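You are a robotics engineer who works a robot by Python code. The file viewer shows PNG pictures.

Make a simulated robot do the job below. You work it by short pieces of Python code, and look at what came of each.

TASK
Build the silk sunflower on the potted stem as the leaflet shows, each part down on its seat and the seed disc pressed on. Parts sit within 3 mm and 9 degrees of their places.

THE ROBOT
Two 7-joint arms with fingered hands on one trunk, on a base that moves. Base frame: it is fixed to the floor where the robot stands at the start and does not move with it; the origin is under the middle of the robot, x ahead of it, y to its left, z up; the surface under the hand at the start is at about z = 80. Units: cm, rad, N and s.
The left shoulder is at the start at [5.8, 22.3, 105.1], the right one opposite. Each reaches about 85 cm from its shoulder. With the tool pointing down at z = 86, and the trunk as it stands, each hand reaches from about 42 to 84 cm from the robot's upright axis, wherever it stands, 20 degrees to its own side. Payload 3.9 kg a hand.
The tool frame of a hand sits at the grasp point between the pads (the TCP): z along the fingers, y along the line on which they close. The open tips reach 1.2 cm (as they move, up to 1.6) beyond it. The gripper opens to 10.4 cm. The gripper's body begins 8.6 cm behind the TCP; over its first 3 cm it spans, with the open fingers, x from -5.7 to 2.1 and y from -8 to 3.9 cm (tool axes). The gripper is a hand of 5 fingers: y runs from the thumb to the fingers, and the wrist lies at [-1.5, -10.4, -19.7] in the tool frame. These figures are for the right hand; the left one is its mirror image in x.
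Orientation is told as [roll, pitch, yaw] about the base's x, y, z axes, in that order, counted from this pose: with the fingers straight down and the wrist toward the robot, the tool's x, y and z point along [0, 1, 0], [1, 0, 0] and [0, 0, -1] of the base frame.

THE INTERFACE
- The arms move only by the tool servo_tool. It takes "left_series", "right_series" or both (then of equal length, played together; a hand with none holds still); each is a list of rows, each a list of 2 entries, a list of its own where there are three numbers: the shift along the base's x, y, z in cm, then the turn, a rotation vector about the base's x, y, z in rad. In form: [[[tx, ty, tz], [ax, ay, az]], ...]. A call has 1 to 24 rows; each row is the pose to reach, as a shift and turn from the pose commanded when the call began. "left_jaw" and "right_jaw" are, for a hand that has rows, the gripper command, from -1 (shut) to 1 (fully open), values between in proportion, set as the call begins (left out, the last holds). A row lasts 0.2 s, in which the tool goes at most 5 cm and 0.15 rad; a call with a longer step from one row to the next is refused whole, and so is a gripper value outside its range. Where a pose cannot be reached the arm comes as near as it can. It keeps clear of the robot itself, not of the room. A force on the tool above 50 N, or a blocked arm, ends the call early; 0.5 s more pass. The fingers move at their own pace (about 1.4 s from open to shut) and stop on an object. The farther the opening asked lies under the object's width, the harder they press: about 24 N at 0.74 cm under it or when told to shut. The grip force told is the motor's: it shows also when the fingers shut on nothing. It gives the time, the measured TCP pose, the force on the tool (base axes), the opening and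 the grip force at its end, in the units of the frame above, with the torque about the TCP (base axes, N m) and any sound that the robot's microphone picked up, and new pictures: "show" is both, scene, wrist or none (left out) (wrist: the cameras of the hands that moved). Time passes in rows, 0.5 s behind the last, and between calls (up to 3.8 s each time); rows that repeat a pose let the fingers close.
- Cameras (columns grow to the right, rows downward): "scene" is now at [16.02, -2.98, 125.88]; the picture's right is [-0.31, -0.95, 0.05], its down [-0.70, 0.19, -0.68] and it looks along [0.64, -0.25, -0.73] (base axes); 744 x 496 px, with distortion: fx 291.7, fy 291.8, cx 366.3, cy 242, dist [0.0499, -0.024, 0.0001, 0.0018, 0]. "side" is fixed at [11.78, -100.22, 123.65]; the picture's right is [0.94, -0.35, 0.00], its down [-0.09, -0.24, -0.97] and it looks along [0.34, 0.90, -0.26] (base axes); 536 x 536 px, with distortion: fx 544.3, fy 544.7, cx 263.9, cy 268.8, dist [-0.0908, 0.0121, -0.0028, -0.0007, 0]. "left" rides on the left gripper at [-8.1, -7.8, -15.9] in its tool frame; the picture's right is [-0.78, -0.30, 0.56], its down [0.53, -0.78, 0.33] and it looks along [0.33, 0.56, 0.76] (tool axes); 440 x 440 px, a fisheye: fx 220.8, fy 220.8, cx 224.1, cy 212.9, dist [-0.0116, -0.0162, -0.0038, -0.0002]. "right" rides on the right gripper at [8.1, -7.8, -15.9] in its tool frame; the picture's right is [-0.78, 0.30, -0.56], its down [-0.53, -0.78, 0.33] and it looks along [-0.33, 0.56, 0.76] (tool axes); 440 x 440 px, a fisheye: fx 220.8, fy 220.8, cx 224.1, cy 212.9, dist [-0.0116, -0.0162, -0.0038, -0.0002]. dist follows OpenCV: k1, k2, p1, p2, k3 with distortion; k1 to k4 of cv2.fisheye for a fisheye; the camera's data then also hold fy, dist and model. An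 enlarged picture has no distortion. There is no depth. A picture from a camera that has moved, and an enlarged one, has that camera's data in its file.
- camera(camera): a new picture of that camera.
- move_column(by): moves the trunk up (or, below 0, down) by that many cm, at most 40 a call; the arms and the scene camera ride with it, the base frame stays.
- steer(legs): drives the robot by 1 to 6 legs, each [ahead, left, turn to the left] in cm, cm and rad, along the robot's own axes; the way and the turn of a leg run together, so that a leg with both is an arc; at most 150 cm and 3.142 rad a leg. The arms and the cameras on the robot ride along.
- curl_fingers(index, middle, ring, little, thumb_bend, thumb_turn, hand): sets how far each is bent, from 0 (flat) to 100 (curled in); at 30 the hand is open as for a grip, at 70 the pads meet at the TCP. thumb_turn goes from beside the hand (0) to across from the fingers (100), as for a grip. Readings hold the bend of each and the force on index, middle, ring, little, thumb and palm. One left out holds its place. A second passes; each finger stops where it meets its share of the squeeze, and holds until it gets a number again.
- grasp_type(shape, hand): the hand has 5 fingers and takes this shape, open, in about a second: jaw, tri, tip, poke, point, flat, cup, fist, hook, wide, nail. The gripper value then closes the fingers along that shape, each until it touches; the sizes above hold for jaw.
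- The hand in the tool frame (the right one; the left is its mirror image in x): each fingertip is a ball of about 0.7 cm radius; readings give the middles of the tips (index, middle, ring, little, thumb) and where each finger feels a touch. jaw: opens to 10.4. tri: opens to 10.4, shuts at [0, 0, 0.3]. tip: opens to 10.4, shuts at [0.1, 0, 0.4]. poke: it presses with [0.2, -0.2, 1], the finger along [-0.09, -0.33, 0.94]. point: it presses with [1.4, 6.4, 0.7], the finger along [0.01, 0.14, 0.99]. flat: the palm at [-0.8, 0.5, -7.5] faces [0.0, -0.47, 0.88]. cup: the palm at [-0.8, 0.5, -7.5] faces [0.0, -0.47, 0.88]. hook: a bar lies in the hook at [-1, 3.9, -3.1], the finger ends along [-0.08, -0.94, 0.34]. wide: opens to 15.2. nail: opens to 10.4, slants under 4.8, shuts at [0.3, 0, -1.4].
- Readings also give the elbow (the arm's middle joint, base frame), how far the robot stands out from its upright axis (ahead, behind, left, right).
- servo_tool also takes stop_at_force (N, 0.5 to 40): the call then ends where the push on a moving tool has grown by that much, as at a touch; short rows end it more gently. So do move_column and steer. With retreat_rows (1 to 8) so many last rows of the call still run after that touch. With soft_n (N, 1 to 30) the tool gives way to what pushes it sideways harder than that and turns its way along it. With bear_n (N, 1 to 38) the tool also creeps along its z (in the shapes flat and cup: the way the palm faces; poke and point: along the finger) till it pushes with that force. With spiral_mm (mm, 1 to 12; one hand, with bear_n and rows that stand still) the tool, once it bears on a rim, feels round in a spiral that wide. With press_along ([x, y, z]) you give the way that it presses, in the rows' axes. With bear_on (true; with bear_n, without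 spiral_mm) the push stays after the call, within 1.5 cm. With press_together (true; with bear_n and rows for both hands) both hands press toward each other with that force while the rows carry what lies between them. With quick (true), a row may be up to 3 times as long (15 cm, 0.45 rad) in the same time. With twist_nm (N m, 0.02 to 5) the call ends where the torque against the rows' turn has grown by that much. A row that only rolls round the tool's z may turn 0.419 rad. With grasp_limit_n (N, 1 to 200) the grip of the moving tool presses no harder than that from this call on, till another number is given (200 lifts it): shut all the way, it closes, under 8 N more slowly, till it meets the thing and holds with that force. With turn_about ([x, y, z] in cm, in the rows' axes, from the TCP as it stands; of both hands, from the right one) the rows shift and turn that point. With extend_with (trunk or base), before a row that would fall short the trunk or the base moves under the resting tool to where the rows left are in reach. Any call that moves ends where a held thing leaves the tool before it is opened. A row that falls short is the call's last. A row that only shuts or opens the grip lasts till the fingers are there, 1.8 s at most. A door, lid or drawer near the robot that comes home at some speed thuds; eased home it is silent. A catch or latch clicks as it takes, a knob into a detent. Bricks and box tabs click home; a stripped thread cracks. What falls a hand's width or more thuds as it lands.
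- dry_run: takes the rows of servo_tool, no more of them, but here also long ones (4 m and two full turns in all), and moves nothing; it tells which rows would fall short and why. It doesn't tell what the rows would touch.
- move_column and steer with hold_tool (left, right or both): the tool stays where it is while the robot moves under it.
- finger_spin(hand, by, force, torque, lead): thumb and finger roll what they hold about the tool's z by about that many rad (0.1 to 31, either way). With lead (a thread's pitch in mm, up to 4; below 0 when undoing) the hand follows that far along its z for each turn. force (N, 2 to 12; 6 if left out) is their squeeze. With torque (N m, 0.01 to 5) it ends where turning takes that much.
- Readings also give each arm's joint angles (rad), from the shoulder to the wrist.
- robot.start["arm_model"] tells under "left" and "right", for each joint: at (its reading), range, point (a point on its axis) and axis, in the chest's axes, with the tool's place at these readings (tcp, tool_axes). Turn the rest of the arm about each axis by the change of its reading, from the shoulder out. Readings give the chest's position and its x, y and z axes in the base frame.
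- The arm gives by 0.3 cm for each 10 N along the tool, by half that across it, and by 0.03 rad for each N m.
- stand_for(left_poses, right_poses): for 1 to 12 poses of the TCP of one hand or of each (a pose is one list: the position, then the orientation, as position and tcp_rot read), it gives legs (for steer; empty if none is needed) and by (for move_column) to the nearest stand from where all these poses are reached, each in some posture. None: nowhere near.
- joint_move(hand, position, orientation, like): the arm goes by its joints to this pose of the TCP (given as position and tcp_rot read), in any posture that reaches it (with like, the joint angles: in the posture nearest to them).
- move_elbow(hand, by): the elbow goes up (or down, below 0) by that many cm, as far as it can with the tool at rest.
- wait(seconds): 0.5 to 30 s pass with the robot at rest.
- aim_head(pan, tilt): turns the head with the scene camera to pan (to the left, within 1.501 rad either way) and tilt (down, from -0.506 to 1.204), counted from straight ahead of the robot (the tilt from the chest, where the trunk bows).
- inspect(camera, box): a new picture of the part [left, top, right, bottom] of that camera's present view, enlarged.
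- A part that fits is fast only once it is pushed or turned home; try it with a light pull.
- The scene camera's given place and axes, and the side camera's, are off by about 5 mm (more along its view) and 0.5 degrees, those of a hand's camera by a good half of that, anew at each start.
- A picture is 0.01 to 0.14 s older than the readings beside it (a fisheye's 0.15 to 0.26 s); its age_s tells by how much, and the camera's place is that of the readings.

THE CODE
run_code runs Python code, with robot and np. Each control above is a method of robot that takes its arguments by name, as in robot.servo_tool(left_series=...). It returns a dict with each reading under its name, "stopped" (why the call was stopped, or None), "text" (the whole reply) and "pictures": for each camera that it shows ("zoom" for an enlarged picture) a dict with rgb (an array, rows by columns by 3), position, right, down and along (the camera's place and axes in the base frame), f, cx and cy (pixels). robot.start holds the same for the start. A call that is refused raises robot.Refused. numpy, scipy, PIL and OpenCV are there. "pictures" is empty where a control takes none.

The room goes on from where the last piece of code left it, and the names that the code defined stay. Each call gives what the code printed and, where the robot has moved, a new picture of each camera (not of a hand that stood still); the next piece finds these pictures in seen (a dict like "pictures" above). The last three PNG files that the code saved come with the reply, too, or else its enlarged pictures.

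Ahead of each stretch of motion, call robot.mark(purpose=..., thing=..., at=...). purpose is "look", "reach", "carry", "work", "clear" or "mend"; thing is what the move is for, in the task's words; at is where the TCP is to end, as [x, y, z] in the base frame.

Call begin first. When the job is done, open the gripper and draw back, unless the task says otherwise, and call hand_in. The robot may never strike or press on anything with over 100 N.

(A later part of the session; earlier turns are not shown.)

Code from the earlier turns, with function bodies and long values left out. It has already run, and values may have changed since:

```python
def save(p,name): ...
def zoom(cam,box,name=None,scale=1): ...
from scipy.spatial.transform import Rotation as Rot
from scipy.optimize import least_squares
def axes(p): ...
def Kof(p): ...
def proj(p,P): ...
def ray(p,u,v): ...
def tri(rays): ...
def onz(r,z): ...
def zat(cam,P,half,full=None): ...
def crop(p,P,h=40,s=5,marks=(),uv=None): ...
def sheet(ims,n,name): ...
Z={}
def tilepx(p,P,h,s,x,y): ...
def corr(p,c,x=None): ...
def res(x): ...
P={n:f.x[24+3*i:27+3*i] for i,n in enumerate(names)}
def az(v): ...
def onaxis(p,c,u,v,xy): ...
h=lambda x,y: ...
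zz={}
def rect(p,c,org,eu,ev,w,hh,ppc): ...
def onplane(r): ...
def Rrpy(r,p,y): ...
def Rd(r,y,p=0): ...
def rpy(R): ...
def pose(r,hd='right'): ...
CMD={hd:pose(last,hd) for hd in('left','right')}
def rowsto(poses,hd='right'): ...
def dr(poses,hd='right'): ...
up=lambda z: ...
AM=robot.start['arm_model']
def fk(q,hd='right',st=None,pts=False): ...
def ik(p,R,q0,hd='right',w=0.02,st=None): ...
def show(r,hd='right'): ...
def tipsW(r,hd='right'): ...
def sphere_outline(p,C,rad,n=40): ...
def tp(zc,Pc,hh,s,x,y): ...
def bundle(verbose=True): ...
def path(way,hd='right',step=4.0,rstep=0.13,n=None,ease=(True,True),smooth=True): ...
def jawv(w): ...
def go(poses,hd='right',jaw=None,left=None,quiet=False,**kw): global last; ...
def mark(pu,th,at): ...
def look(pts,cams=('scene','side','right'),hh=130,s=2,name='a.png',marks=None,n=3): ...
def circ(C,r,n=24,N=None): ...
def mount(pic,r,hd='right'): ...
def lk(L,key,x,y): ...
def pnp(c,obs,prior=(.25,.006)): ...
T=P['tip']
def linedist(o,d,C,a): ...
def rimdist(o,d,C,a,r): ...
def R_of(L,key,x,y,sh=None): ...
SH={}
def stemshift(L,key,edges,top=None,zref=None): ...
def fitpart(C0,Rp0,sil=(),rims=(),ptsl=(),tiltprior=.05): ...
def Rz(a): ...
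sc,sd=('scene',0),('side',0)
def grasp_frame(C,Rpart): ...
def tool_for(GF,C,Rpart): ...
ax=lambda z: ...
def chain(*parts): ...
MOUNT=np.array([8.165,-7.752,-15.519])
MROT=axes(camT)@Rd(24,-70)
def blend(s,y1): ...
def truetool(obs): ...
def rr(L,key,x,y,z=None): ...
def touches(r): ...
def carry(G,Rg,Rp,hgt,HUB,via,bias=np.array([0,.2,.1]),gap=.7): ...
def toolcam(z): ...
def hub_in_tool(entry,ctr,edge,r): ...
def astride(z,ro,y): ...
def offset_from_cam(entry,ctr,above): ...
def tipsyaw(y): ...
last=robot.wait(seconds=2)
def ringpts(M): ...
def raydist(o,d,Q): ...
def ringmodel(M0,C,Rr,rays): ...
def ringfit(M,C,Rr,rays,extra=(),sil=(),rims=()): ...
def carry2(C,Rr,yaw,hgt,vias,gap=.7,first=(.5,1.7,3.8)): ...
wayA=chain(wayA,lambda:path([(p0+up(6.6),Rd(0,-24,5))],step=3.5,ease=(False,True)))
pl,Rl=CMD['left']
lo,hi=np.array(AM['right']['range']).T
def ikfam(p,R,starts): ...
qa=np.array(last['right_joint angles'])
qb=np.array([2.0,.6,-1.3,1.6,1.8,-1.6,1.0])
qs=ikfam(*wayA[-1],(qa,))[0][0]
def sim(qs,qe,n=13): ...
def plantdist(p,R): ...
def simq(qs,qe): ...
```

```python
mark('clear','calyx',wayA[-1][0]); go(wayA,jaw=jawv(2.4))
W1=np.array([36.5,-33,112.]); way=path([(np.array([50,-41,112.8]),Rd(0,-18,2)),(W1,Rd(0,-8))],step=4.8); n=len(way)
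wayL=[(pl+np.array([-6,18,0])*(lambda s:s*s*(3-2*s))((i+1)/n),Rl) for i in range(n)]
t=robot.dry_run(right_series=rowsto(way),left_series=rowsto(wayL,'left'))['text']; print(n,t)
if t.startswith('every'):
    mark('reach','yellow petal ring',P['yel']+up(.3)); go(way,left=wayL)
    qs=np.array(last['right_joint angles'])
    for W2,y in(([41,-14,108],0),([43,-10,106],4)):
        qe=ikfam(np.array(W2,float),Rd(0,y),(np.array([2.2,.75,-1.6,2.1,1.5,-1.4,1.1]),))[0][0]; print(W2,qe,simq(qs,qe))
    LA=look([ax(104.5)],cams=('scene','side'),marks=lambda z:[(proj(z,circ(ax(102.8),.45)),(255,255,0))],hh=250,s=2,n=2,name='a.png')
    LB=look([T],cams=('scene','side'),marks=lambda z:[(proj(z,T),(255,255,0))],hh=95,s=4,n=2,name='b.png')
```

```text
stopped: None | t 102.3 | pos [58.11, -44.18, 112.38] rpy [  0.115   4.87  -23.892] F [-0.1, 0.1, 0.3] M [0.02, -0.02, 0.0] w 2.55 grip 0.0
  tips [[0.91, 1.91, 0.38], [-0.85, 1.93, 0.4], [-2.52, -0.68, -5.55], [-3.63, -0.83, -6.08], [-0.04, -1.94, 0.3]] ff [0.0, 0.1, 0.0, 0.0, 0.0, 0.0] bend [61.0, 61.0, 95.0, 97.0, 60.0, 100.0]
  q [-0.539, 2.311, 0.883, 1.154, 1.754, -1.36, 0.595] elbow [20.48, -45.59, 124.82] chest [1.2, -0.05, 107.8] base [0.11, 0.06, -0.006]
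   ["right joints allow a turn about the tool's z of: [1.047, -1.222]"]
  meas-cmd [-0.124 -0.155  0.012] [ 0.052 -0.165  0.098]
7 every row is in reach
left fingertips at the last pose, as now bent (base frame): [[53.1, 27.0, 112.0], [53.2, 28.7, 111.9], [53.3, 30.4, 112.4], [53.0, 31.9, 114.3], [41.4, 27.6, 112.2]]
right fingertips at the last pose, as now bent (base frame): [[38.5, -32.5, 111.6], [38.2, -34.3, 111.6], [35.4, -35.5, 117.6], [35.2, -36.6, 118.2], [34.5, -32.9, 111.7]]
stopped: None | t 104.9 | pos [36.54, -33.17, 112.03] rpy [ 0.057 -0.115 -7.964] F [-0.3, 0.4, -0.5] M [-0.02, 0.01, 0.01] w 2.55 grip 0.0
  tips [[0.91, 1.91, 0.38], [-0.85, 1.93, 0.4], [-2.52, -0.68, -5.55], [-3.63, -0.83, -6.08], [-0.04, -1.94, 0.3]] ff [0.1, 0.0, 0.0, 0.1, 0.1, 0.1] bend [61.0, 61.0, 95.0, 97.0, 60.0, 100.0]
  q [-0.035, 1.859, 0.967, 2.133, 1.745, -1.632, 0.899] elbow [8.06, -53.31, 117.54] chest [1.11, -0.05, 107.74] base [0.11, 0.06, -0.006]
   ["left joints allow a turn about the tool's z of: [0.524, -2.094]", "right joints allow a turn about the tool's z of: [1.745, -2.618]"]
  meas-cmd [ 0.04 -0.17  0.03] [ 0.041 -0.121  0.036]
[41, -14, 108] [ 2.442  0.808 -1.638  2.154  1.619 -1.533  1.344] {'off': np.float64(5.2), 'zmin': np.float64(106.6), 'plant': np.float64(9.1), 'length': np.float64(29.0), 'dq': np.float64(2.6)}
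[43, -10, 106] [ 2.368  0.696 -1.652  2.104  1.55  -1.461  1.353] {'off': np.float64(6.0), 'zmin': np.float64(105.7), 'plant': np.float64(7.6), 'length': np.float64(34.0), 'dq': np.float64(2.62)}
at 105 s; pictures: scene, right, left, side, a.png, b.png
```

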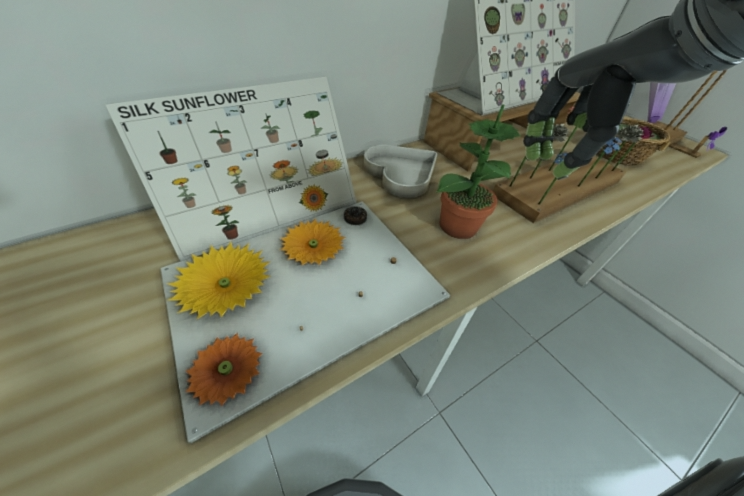

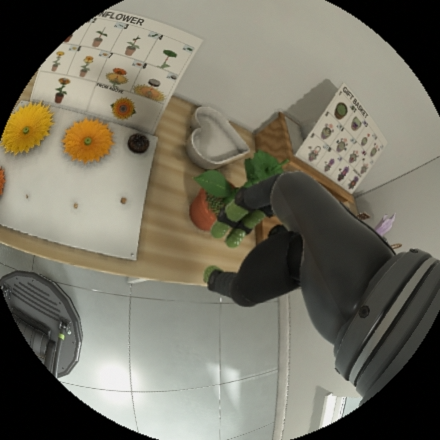

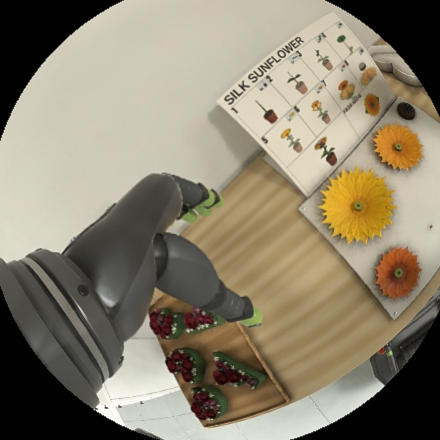

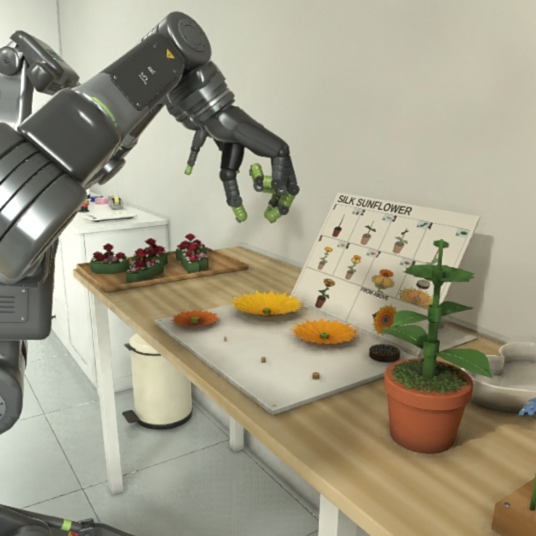

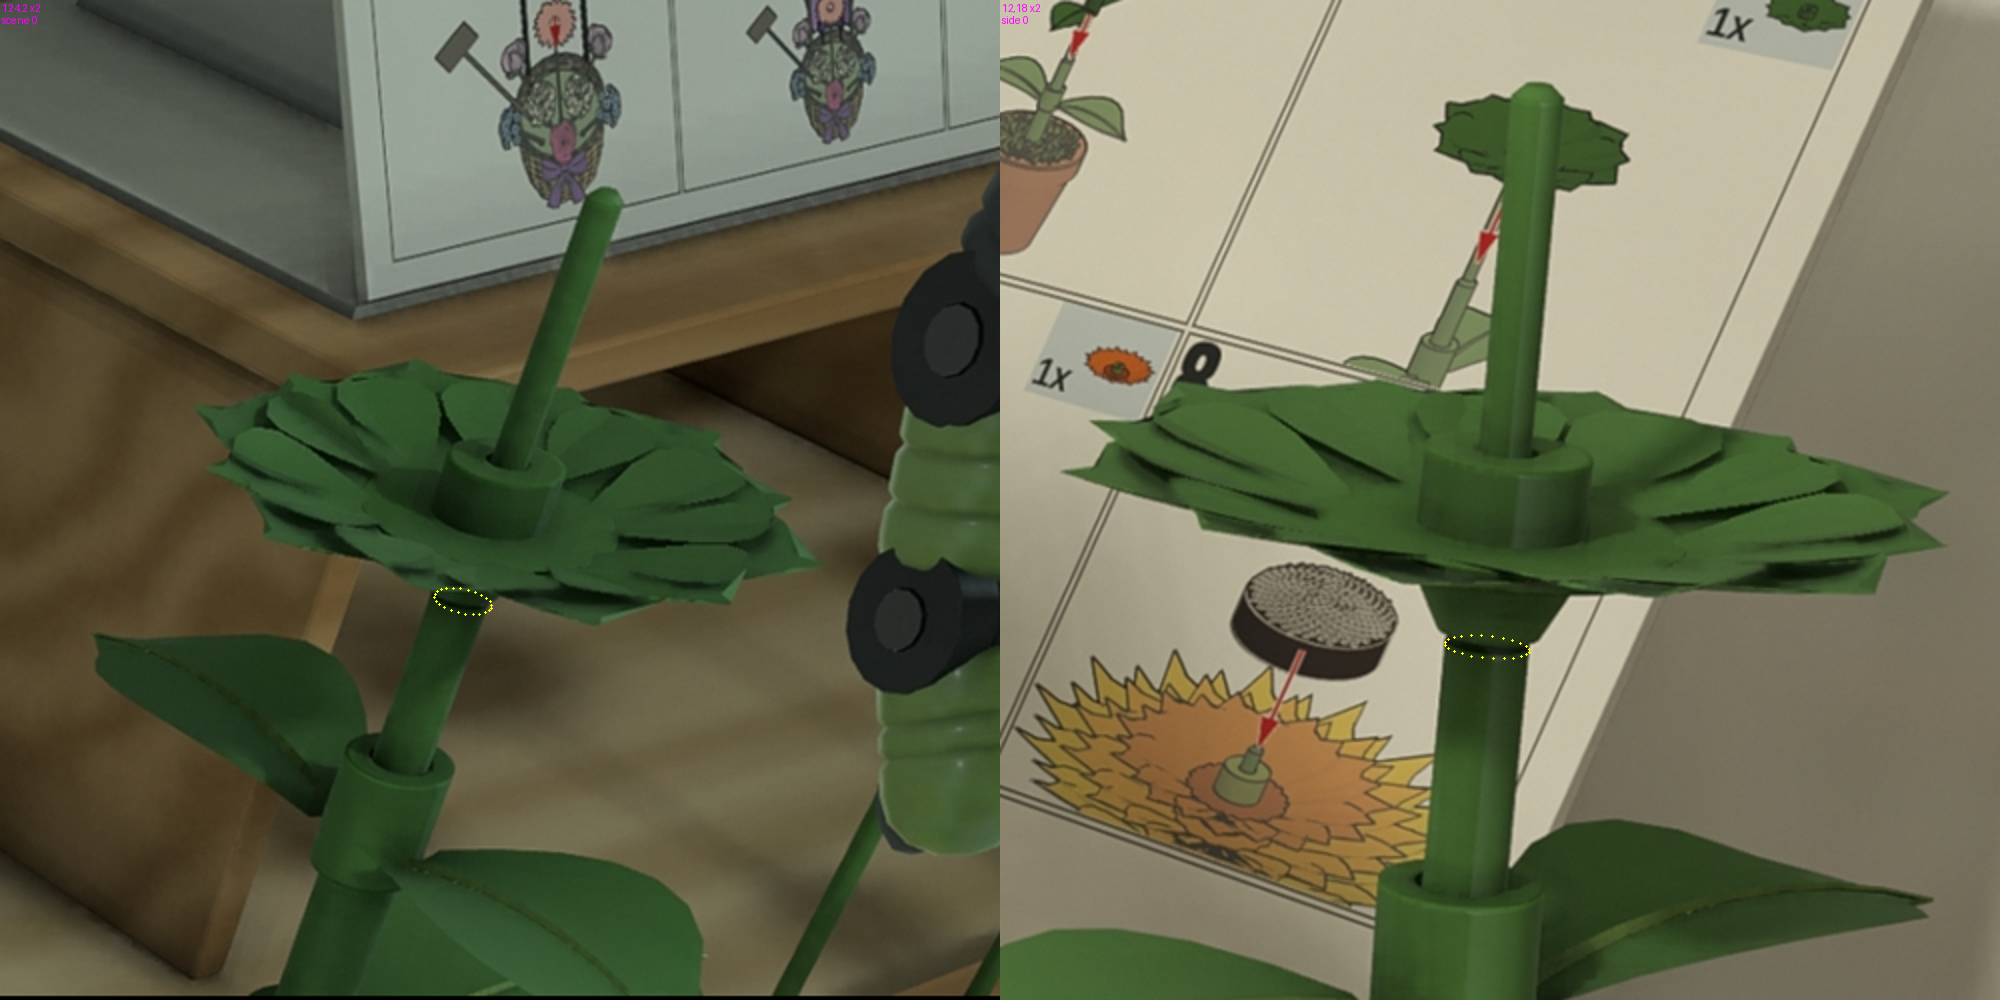

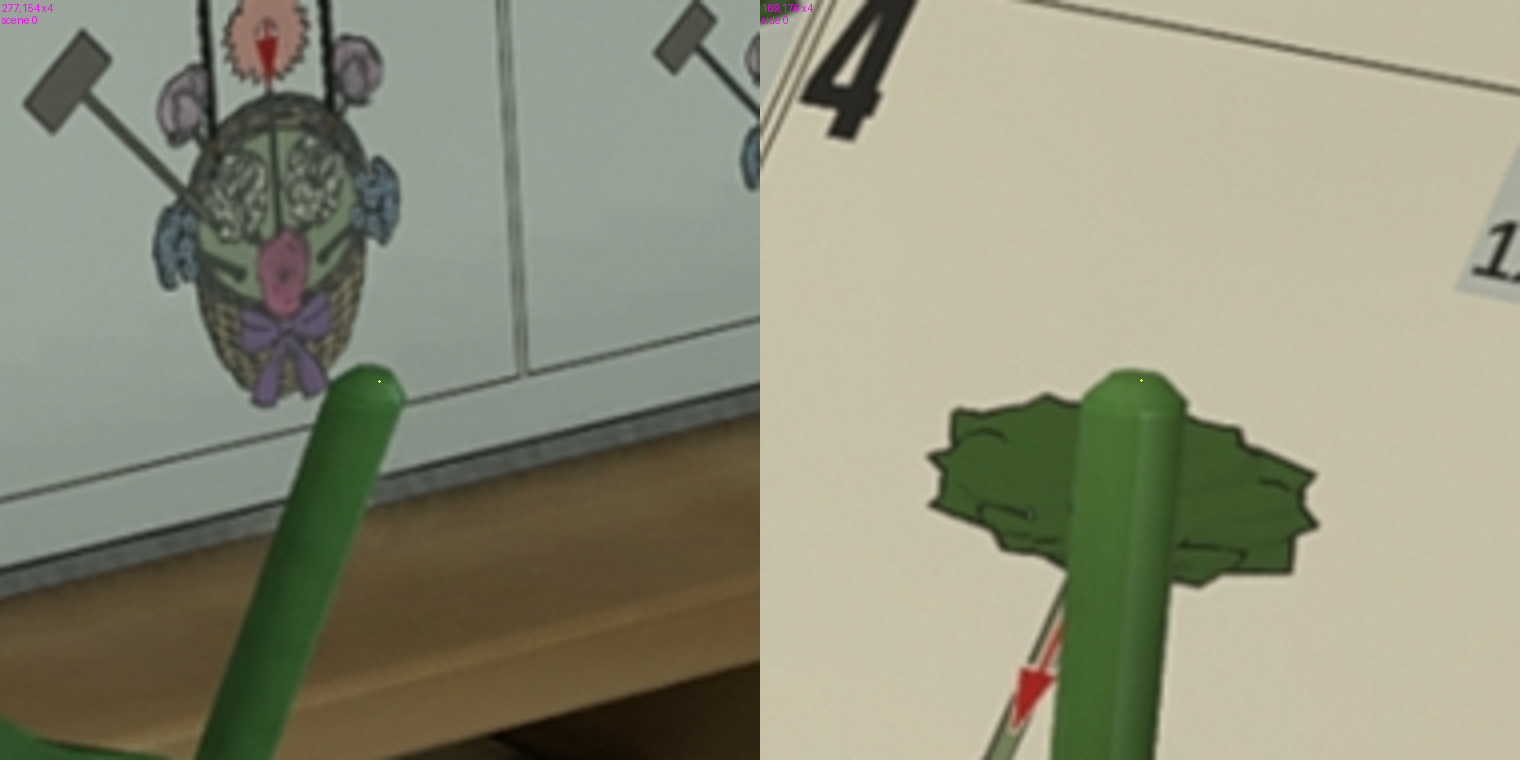

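```python
SH.clear()
T,e=tri([R_of(LB,sc,374,370),R_of(LB,sd,1137,372)]); print('tip',T,e)
qe=ikfam(np.array([41.,-14,108]),Rd(0,0),(np.array([2.2,.75,-1.6,2.1,1.5,-1.4,1.1]),))[0][0]
last=robot.joint_move(hand='right',position=[41,-14,108],orientation=[0,0,0],like=[float(v) for v in qe]); show(last)
CMD['right']=(np.array([41.,-14,108]),Rd(0,0))
Rg=Rd(0,15,-2); G=P['yel']+up(.3)-[.1,.1,0]
wayB=path([(np.array([50,3,98]),Rd(0,10,-1)),(G+[-.5,-.8,7.5],Rd(0,14,-2)),(G+up(2.4),Rg)],step=4.8)
Rp=Rd(0,-19,-2)
print(len(wayB),robot.dry_run(right_series=rowsto(wayB+[(G,Rg),(G+up(10),Rg),(np.array([55,-10,105]),Rd(0,0)),(np.array([57,-30,112]),Rp),(T+up(2.3),Rp),(T+up(-2.5),Rp)]))['text'])
```

```text
tip [ 58.24  -43.987 109.241] [0.02, 0.02]
stopped: None | t 110.7 | pos [40.86, -14.07, 107.94] rpy [0.229 0.286 0.286] F [0.2, 0.2, -0.4] M [-0.01, 0.0, -0.01] w 2.55 grip 0.1
  tips [[0.91, 1.91, 0.38], [-0.85, 1.93, 0.4], [-2.52, -0.68, -5.55], [-3.63, -0.83, -6.08], [-0.04, -1.94, 0.3]] ff [0.1, 0.0, 0.0, 0.0, 0.0, 0.1] bend [61.0, 61.0, 95.0, 97.0, 60.0, 100.0]
  q [2.384, 0.812, -1.574, 2.155, 1.602, -1.571, 1.342] elbow [23.56, -44.63, 122.42] chest [0.97, 0.06, 107.91] base [0.11, 0.06, -0.006]
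10 every row is in reach
right fingertips at the last pose, as now bent (base frame): [[60.3, -43.8, 106.4], [59.8, -45.5, 106.4], [56.6, -46.1, 112.3], [56.1, -47.1, 112.9], [56.4, -43.3, 106.4]]
at 111 s; pictures: scene, right, side
```

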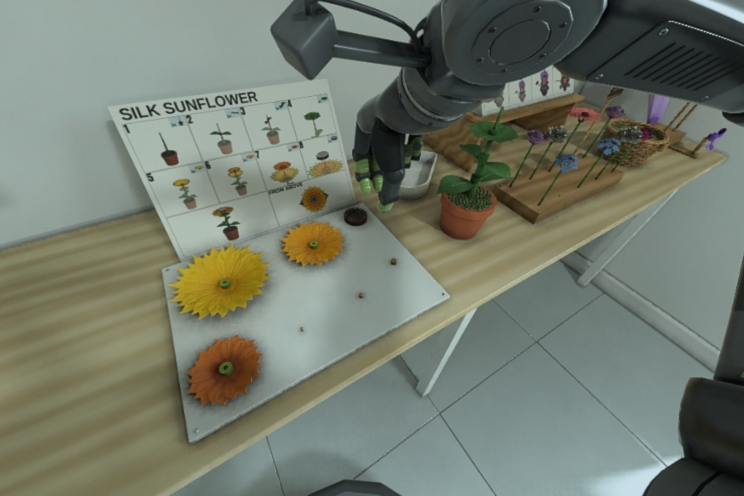

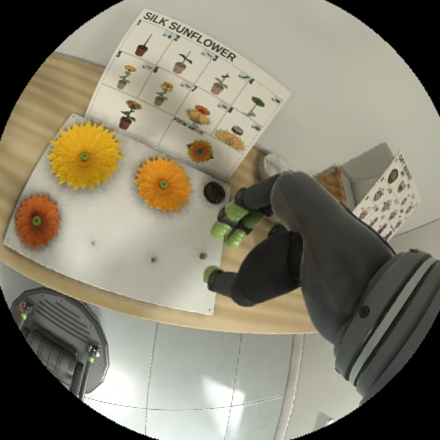

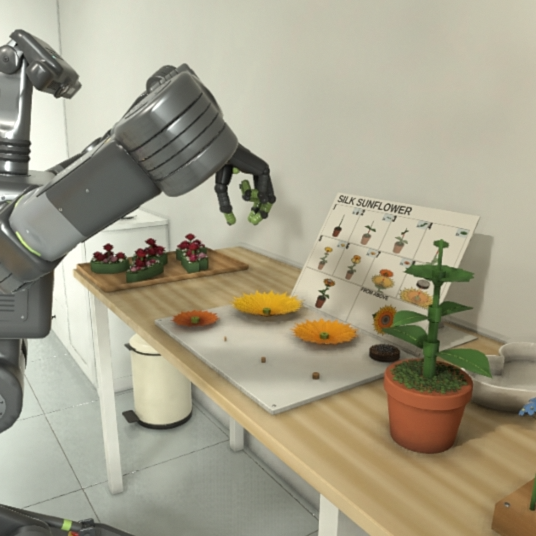

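```python
go(wayB)
tw=tipsW(last); print(tw[[0,1,4]])
LK=look([P['yel']+up(1.2)],cams=('scene','side','right','left'),marks=lambda z:[(proj(z,P['yel']),(255,0,0))],hh=165,s=2,n=2,name='b.png')
pts=['yel','s4','org','s1']
LK2=look([P[k] for k in pts],cams=('right',),hh=100,s=2,n=4,name='a.png')
```

```text
stopped: None | t 113.4 | pos [54.59, 9.95, 84.94] rpy [-0.057 -1.833 14.954] F [-0.9, 0.0, 0.3] M [0.02, -0.01, -0.02] w 2.55 grip 0.0
  tips [[0.91, 1.91, 0.38], [-0.85, 1.93, 0.4], [-2.52, -0.68, -5.55], [-3.63, -0.83, -6.08], [-0.04, -1.94, 0.3]] ff [0.0, 0.0, 0.0, 0.0, 0.0, 0.0] bend [61.0, 61.0, 95.0, 97.0, 60.0, 100.0]
  q [1.868, 0.077, -1.859, 1.531, 1.049, -1.1, 1.407] elbow [37.54, -22.65, 111.99] chest [1.11, 0.09, 107.9] base [0.11, 0.06, -0.006]
   ["right joints allow a turn about the tool's z of: [1.396, -2.094]"]
  meas-cmd [-0.138 -0.145  0.008] [-0.098  0.146 -0.048]
[[56.211 11.325 84.62 ]
 [56.685  9.629 84.603]
 [52.736  9.413 84.578]]
at 113 s; pictures: scene, right, side, b.png, a.png
```

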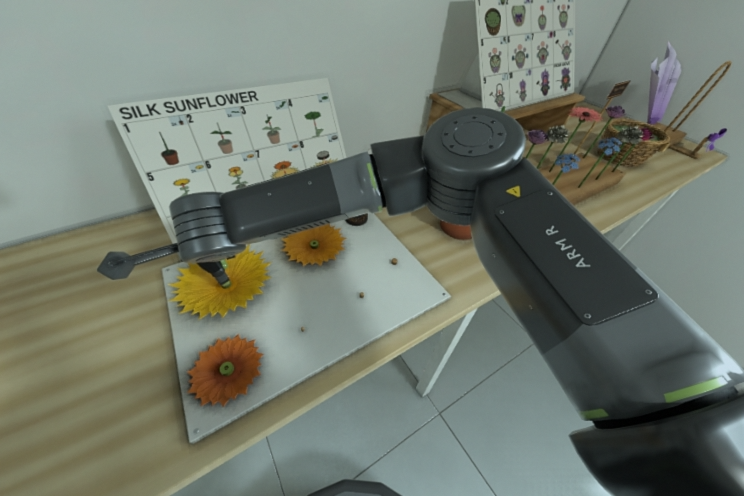

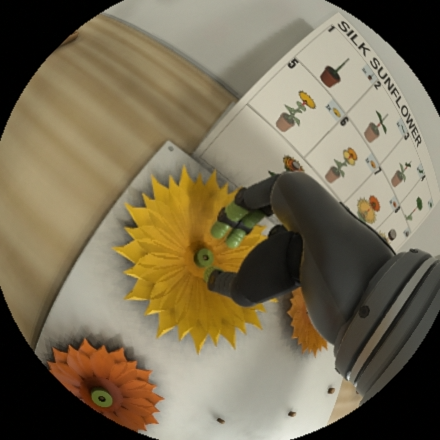

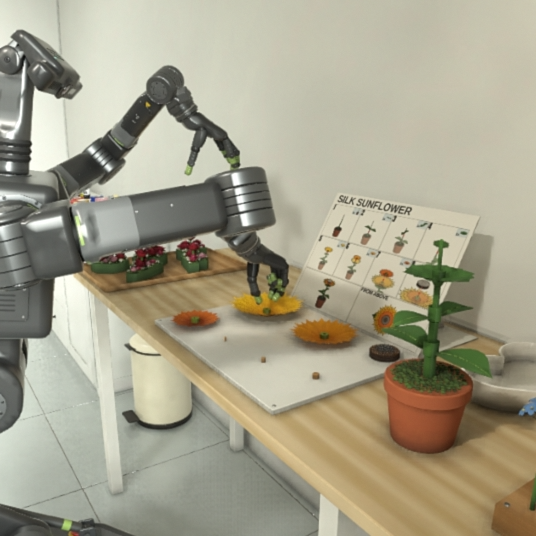

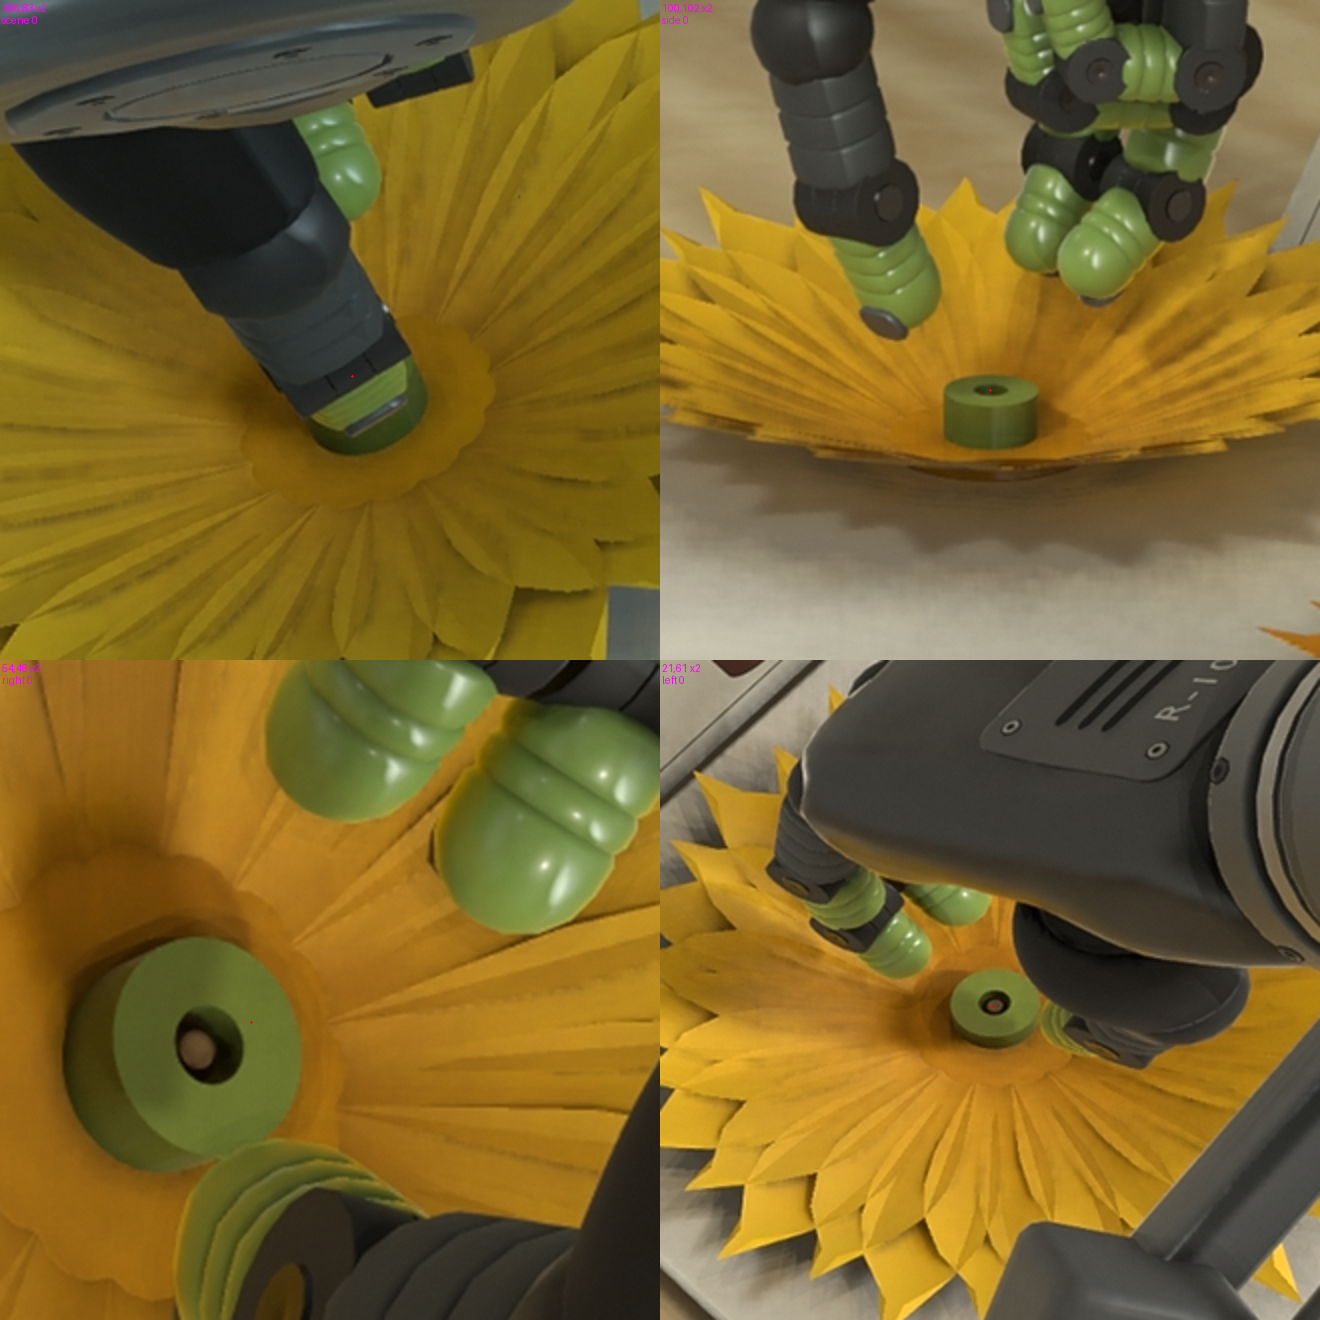

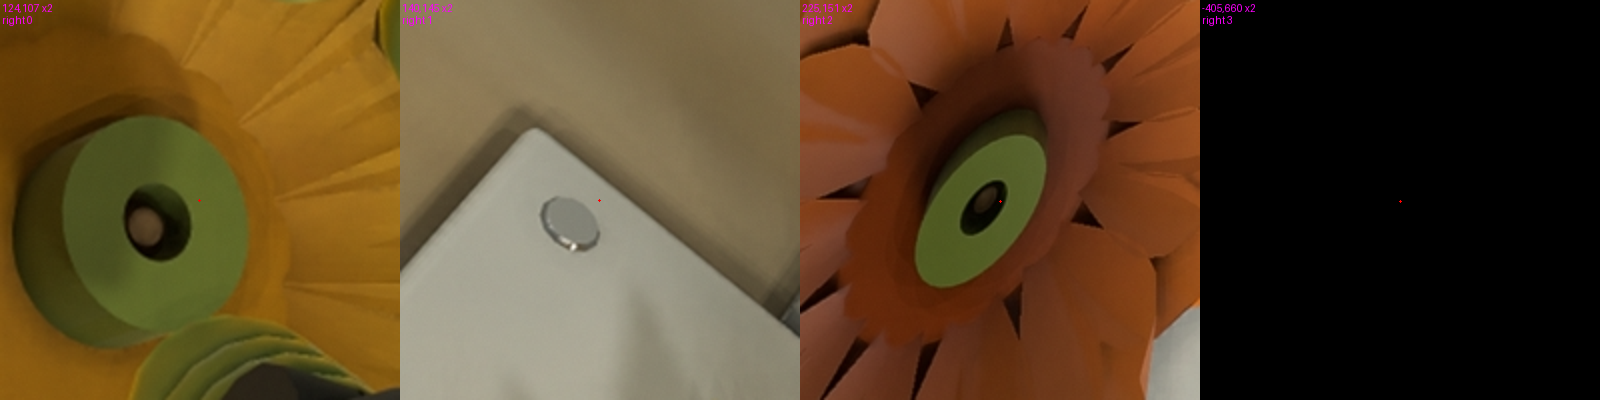

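```python
def locate(obs,tipsobs):
    pc,Rc=CMD['right']; t0=np.array(last['right_fingertips'])[[0,1,4]]
    def cam(x,z):
        R=Rot.from_rotvec(x[3:6]).as_matrix()@Rc; q=dict(z); q['position']=pc+x[:3]+R@MOUNT; q['right'],q['down'],q['along']=MROT@R.T; return q
    def f(x):
        out=[]; R=Rot.from_rotvec(x[3:6]).as_matrix()@Rc; tl=x[6:].reshape(3,3)
        for X,(z,uv) in obs:
            o,d=ray(cam(x,z),*uv); out+=list(np.cross(X-o,d)/.025)
        for i,c,(z,uv) in tipsobs:
            o,d=ray(cam(x,z) if c=='right' else corr(z,c),*uv); out+=list(np.cross(pc+x[:3]+R@tl[i]-o,d)/.05)
        return np.r_[out,x[:3]/.25,x[3:6]/.005,((tl-t0-[0,-.08,.18])/.12).ravel()]
    s=least_squares(f,np.r_[np.zeros(6),t0.ravel()],loss='soft_l1',f_scale=2); x=s.x; R=Rot.from_rotvec(x[3:6]).as_matrix()@Rc
    print('true-cmd',x[:3],np.degrees(x[3:6]),'res',np.round(np.linalg.norm(s.fun[:-15].reshape(-1,3),axis=1),1)); tl=x[6:].reshape(3,3); print('tips tool',tl.tolist())
    W=pc+x[:3]+tl@R.T; mid=((W[0]+W[1])/2+W[2])/2; return W,mid+.15*R[:,1]
px={0:(158,222),1:(571,222),2:(984,208)}
to=[(0,'side',lk(LK,('side',0),1038,238)),(1,'side',lk(LK,('side',0),1092,262)),(2,'side',lk(LK,('side',0),901,292)),(0,'right',lk(LK,('right',0),353,735)),(1,'right',lk(LK,('right',0),527,850)),(2,'right',lk(LK,('right',0),280,1240)),(1,'scene',lk(LK,('scene',0),345,185))]
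W,ctr=locate([(P[pts[j]],lk(LK2,('right',j),*px[j])) for j in px],to); print(W,'need',P['yel']-ctr)
```

```text
true-cmd [0.044 0.024 0.062] [-0.141 -0.182  0.015] res [0.5 0.4 0.7 0.6 1.3 0.5 0.2 0.7 0.2 1.5]
tips tool [[0.9311691604578015, 1.7866936152552908, 0.38675180894463035], [-0.8909615083177077, 1.7429122335808414, 0.3959211271025002], [0.050904074733892246, -2.0347514602227768, 0.3582367734746529]]
[[56.27  11.483 84.671]
 [56.7    9.712 84.666]
 [52.808  9.643 84.56 ]] need [ 0.037  0.035 -2.388]
at 113 s; pictures: none, as the robot has not moved
```

```python
p0,Rg=CMD['right']; dG=P['yel']-ctr+up(-.3); G=p0+dG
go([(p0+dG*[1,1,.3],Rg),(p0+dG*[1,1,.62],Rg),(G+up(.5),Rg),(G+up(.2),Rg),(G,Rg)],jaw=jawv(2.05),stop_at_force=9); print(touches(last))
if not last['stopped']:
    go([(G,Rg)],jaw=-1,grasp_limit_n=2.2); print(touches(last))
LK=look([P['yel']],cams=('side','right'),marks=lambda z:[],hh=110,s=3,n=2,name='b.png')
```

```text
stopped: None | t 115.2 | pos [54.86, 10.2, 82.64] rpy [-0.115 -2.12  15.011] F [0.3, -0.6, 8.0] M [-0.03, 0.1, 0.04] w 2.05 grip 0.2
  tips [[0.92, 1.75, 0.41], [-0.96, 1.77, 0.4], [-2.52, -0.68, -5.55], [-3.63, -0.83, -6.08], [-0.02, -1.75, 0.32]] ff [0.8, 0.0, 0.0, 0.1, 7.1, 0.1] bend [63.0, 62.0, 95.0, 97.0, 62.0, 100.0]
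  q [1.82, 0.066, -1.876, 1.508, 0.998, -1.08, 1.424] elbow [37.45, -22.67, 110.25] chest [1.13, 0.1, 107.91] base [0.11, 0.06, -0.006]
   ["right joints allow a turn about the tool's z of: [1.396, -2.094]"]
  meas-cmd [0.096 0.07  0.395] [-0.08  -0.146  0.007]
['right_touch: [[1.23, 1.68, 1.22], -, -, -, [0.29, -1.85, 1.08]]']
stopped: None | t 115.9 | pos [54.89, 10.22, 82.59] rpy [-0.057 -1.948 15.011] F [1.3, 0.0, 6.1] M [0.01, 0.07, 0.0] w 1.37 grip 2.2
  tips [[0.83, 1.07, 0.36], [-0.88, 1.01, 0.42], [-2.52, -0.68, -5.55], [-3.63, -0.83, -6.08], [-0.14, -1.71, 0.22]] ff [0.8, 1.4, 0.1, 0.0, 5.4, 0.0] bend [67.0, 67.0, 95.0, 97.0, 61.0, 100.0]
  q [1.82, 0.066, -1.876, 1.508, 1.0, -1.08, 1.422] elbow [37.45, -22.67, 110.25] chest [1.16, 0.11, 107.9] base [0.11, 0.06, -0.006]
   ["right joints allow a turn about the tool's z of: [1.396, -2.094]"]
  meas-cmd [0.126 0.09  0.345] [-0.069  0.035  0.01 ]
['right_mean force: [0.45, -0.72, 7.38]', 'right_touch: [[0.62, 0.48, 0.57], [-0.63, 0.49, 0.51], -, -, [0.35, -1.87, 1.1]]']
at 116 s; pictures: scene, right, side, b.png
```

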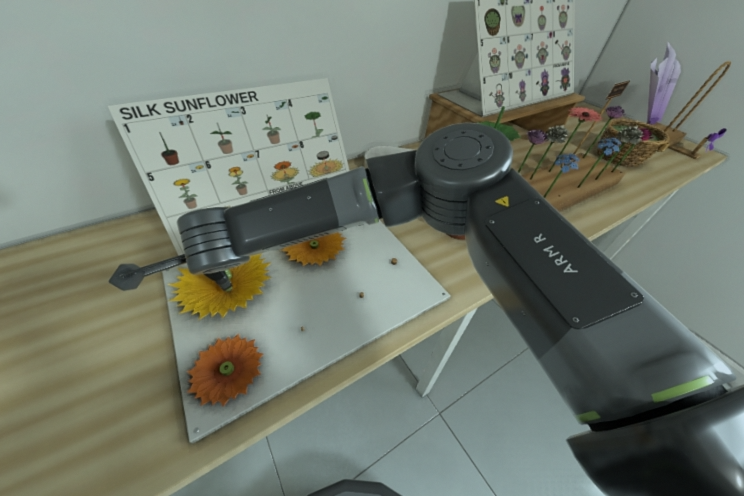

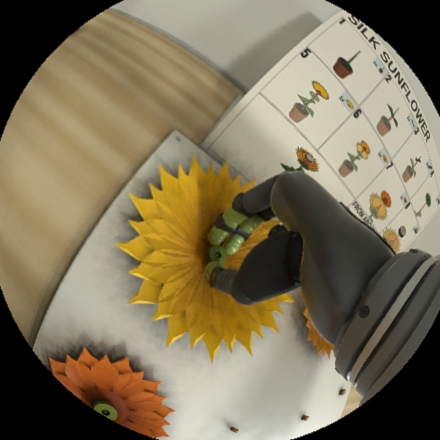

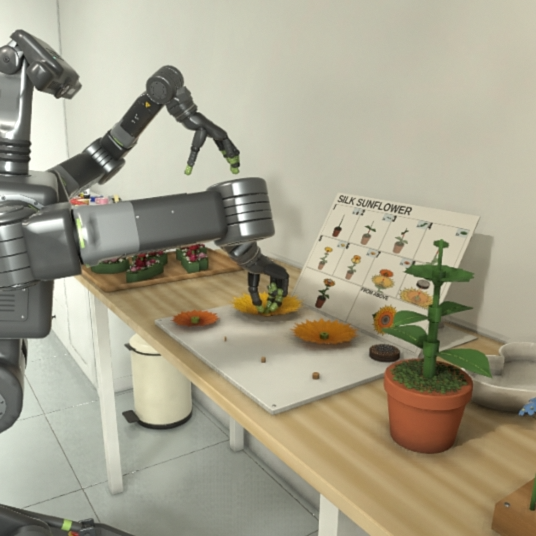

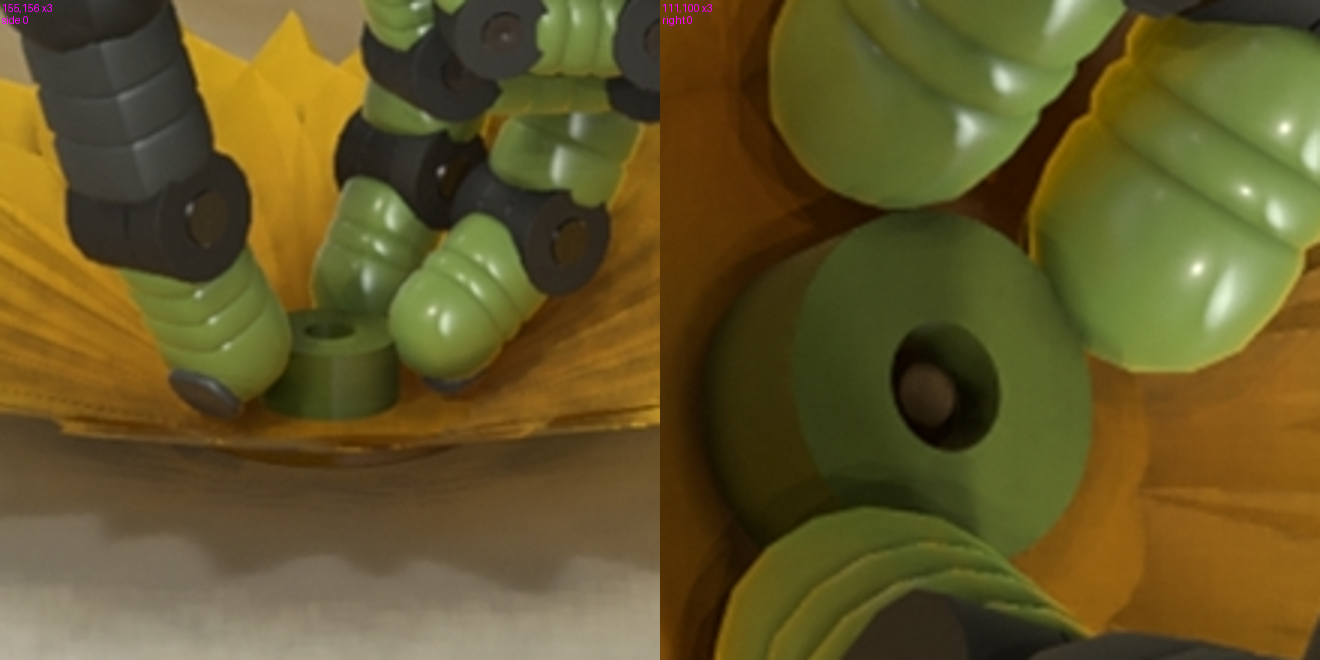

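```python
def tool_pt(entry,x,y,zt):
    z,zc,X,hh,s=entry; return onz(ray(toolcam(z),*tilepx(zc,X,hh,s,x,y)),zt)
for zt in(.35,.5,.65): print(tool_pt(LK['right',0],946,386,zt))
print('side offset of hub',onaxis(LK['side',0][0],'side',*lk(LK,('side',0),329,330)[1],P['yel'][:2]))
pts=['yel','s4','org']
LK2=look([P[k] for k in pts],cams=('right',),hh=100,s=2,n=3,name='a.png')
def ringsheet(L,k): return [crop(L[c,0][1],*L[c,0][2:]) for c in('scene','side')]
L0={}
for k in('yel','amb','org'):
    L0[k]={('scene',0):(Z['scene',k+'w'],corr(Z['scene',k+'w'],'scene'),P[k],370,1),('side',0):(zz[k],corr(zz[k],'side'),P[k],370,1)}
ims=[crop(corr(Z['scene','yelw'],'scene'),P['yel'],330,2),crop(corr(zz['yel'],'side'),P['yel'],270,2)]
ims[0].save('b.png'); ims[1].save('c.png')
```

```text
[ 0.12  -0.247  0.35 ]
[ 0.044 -0.176  0.5  ]
[-0.032 -0.105  0.65 ]
side offset of hub (-0.033, 82.26)
at 116 s; pictures: a.png, b.png, c.png
```

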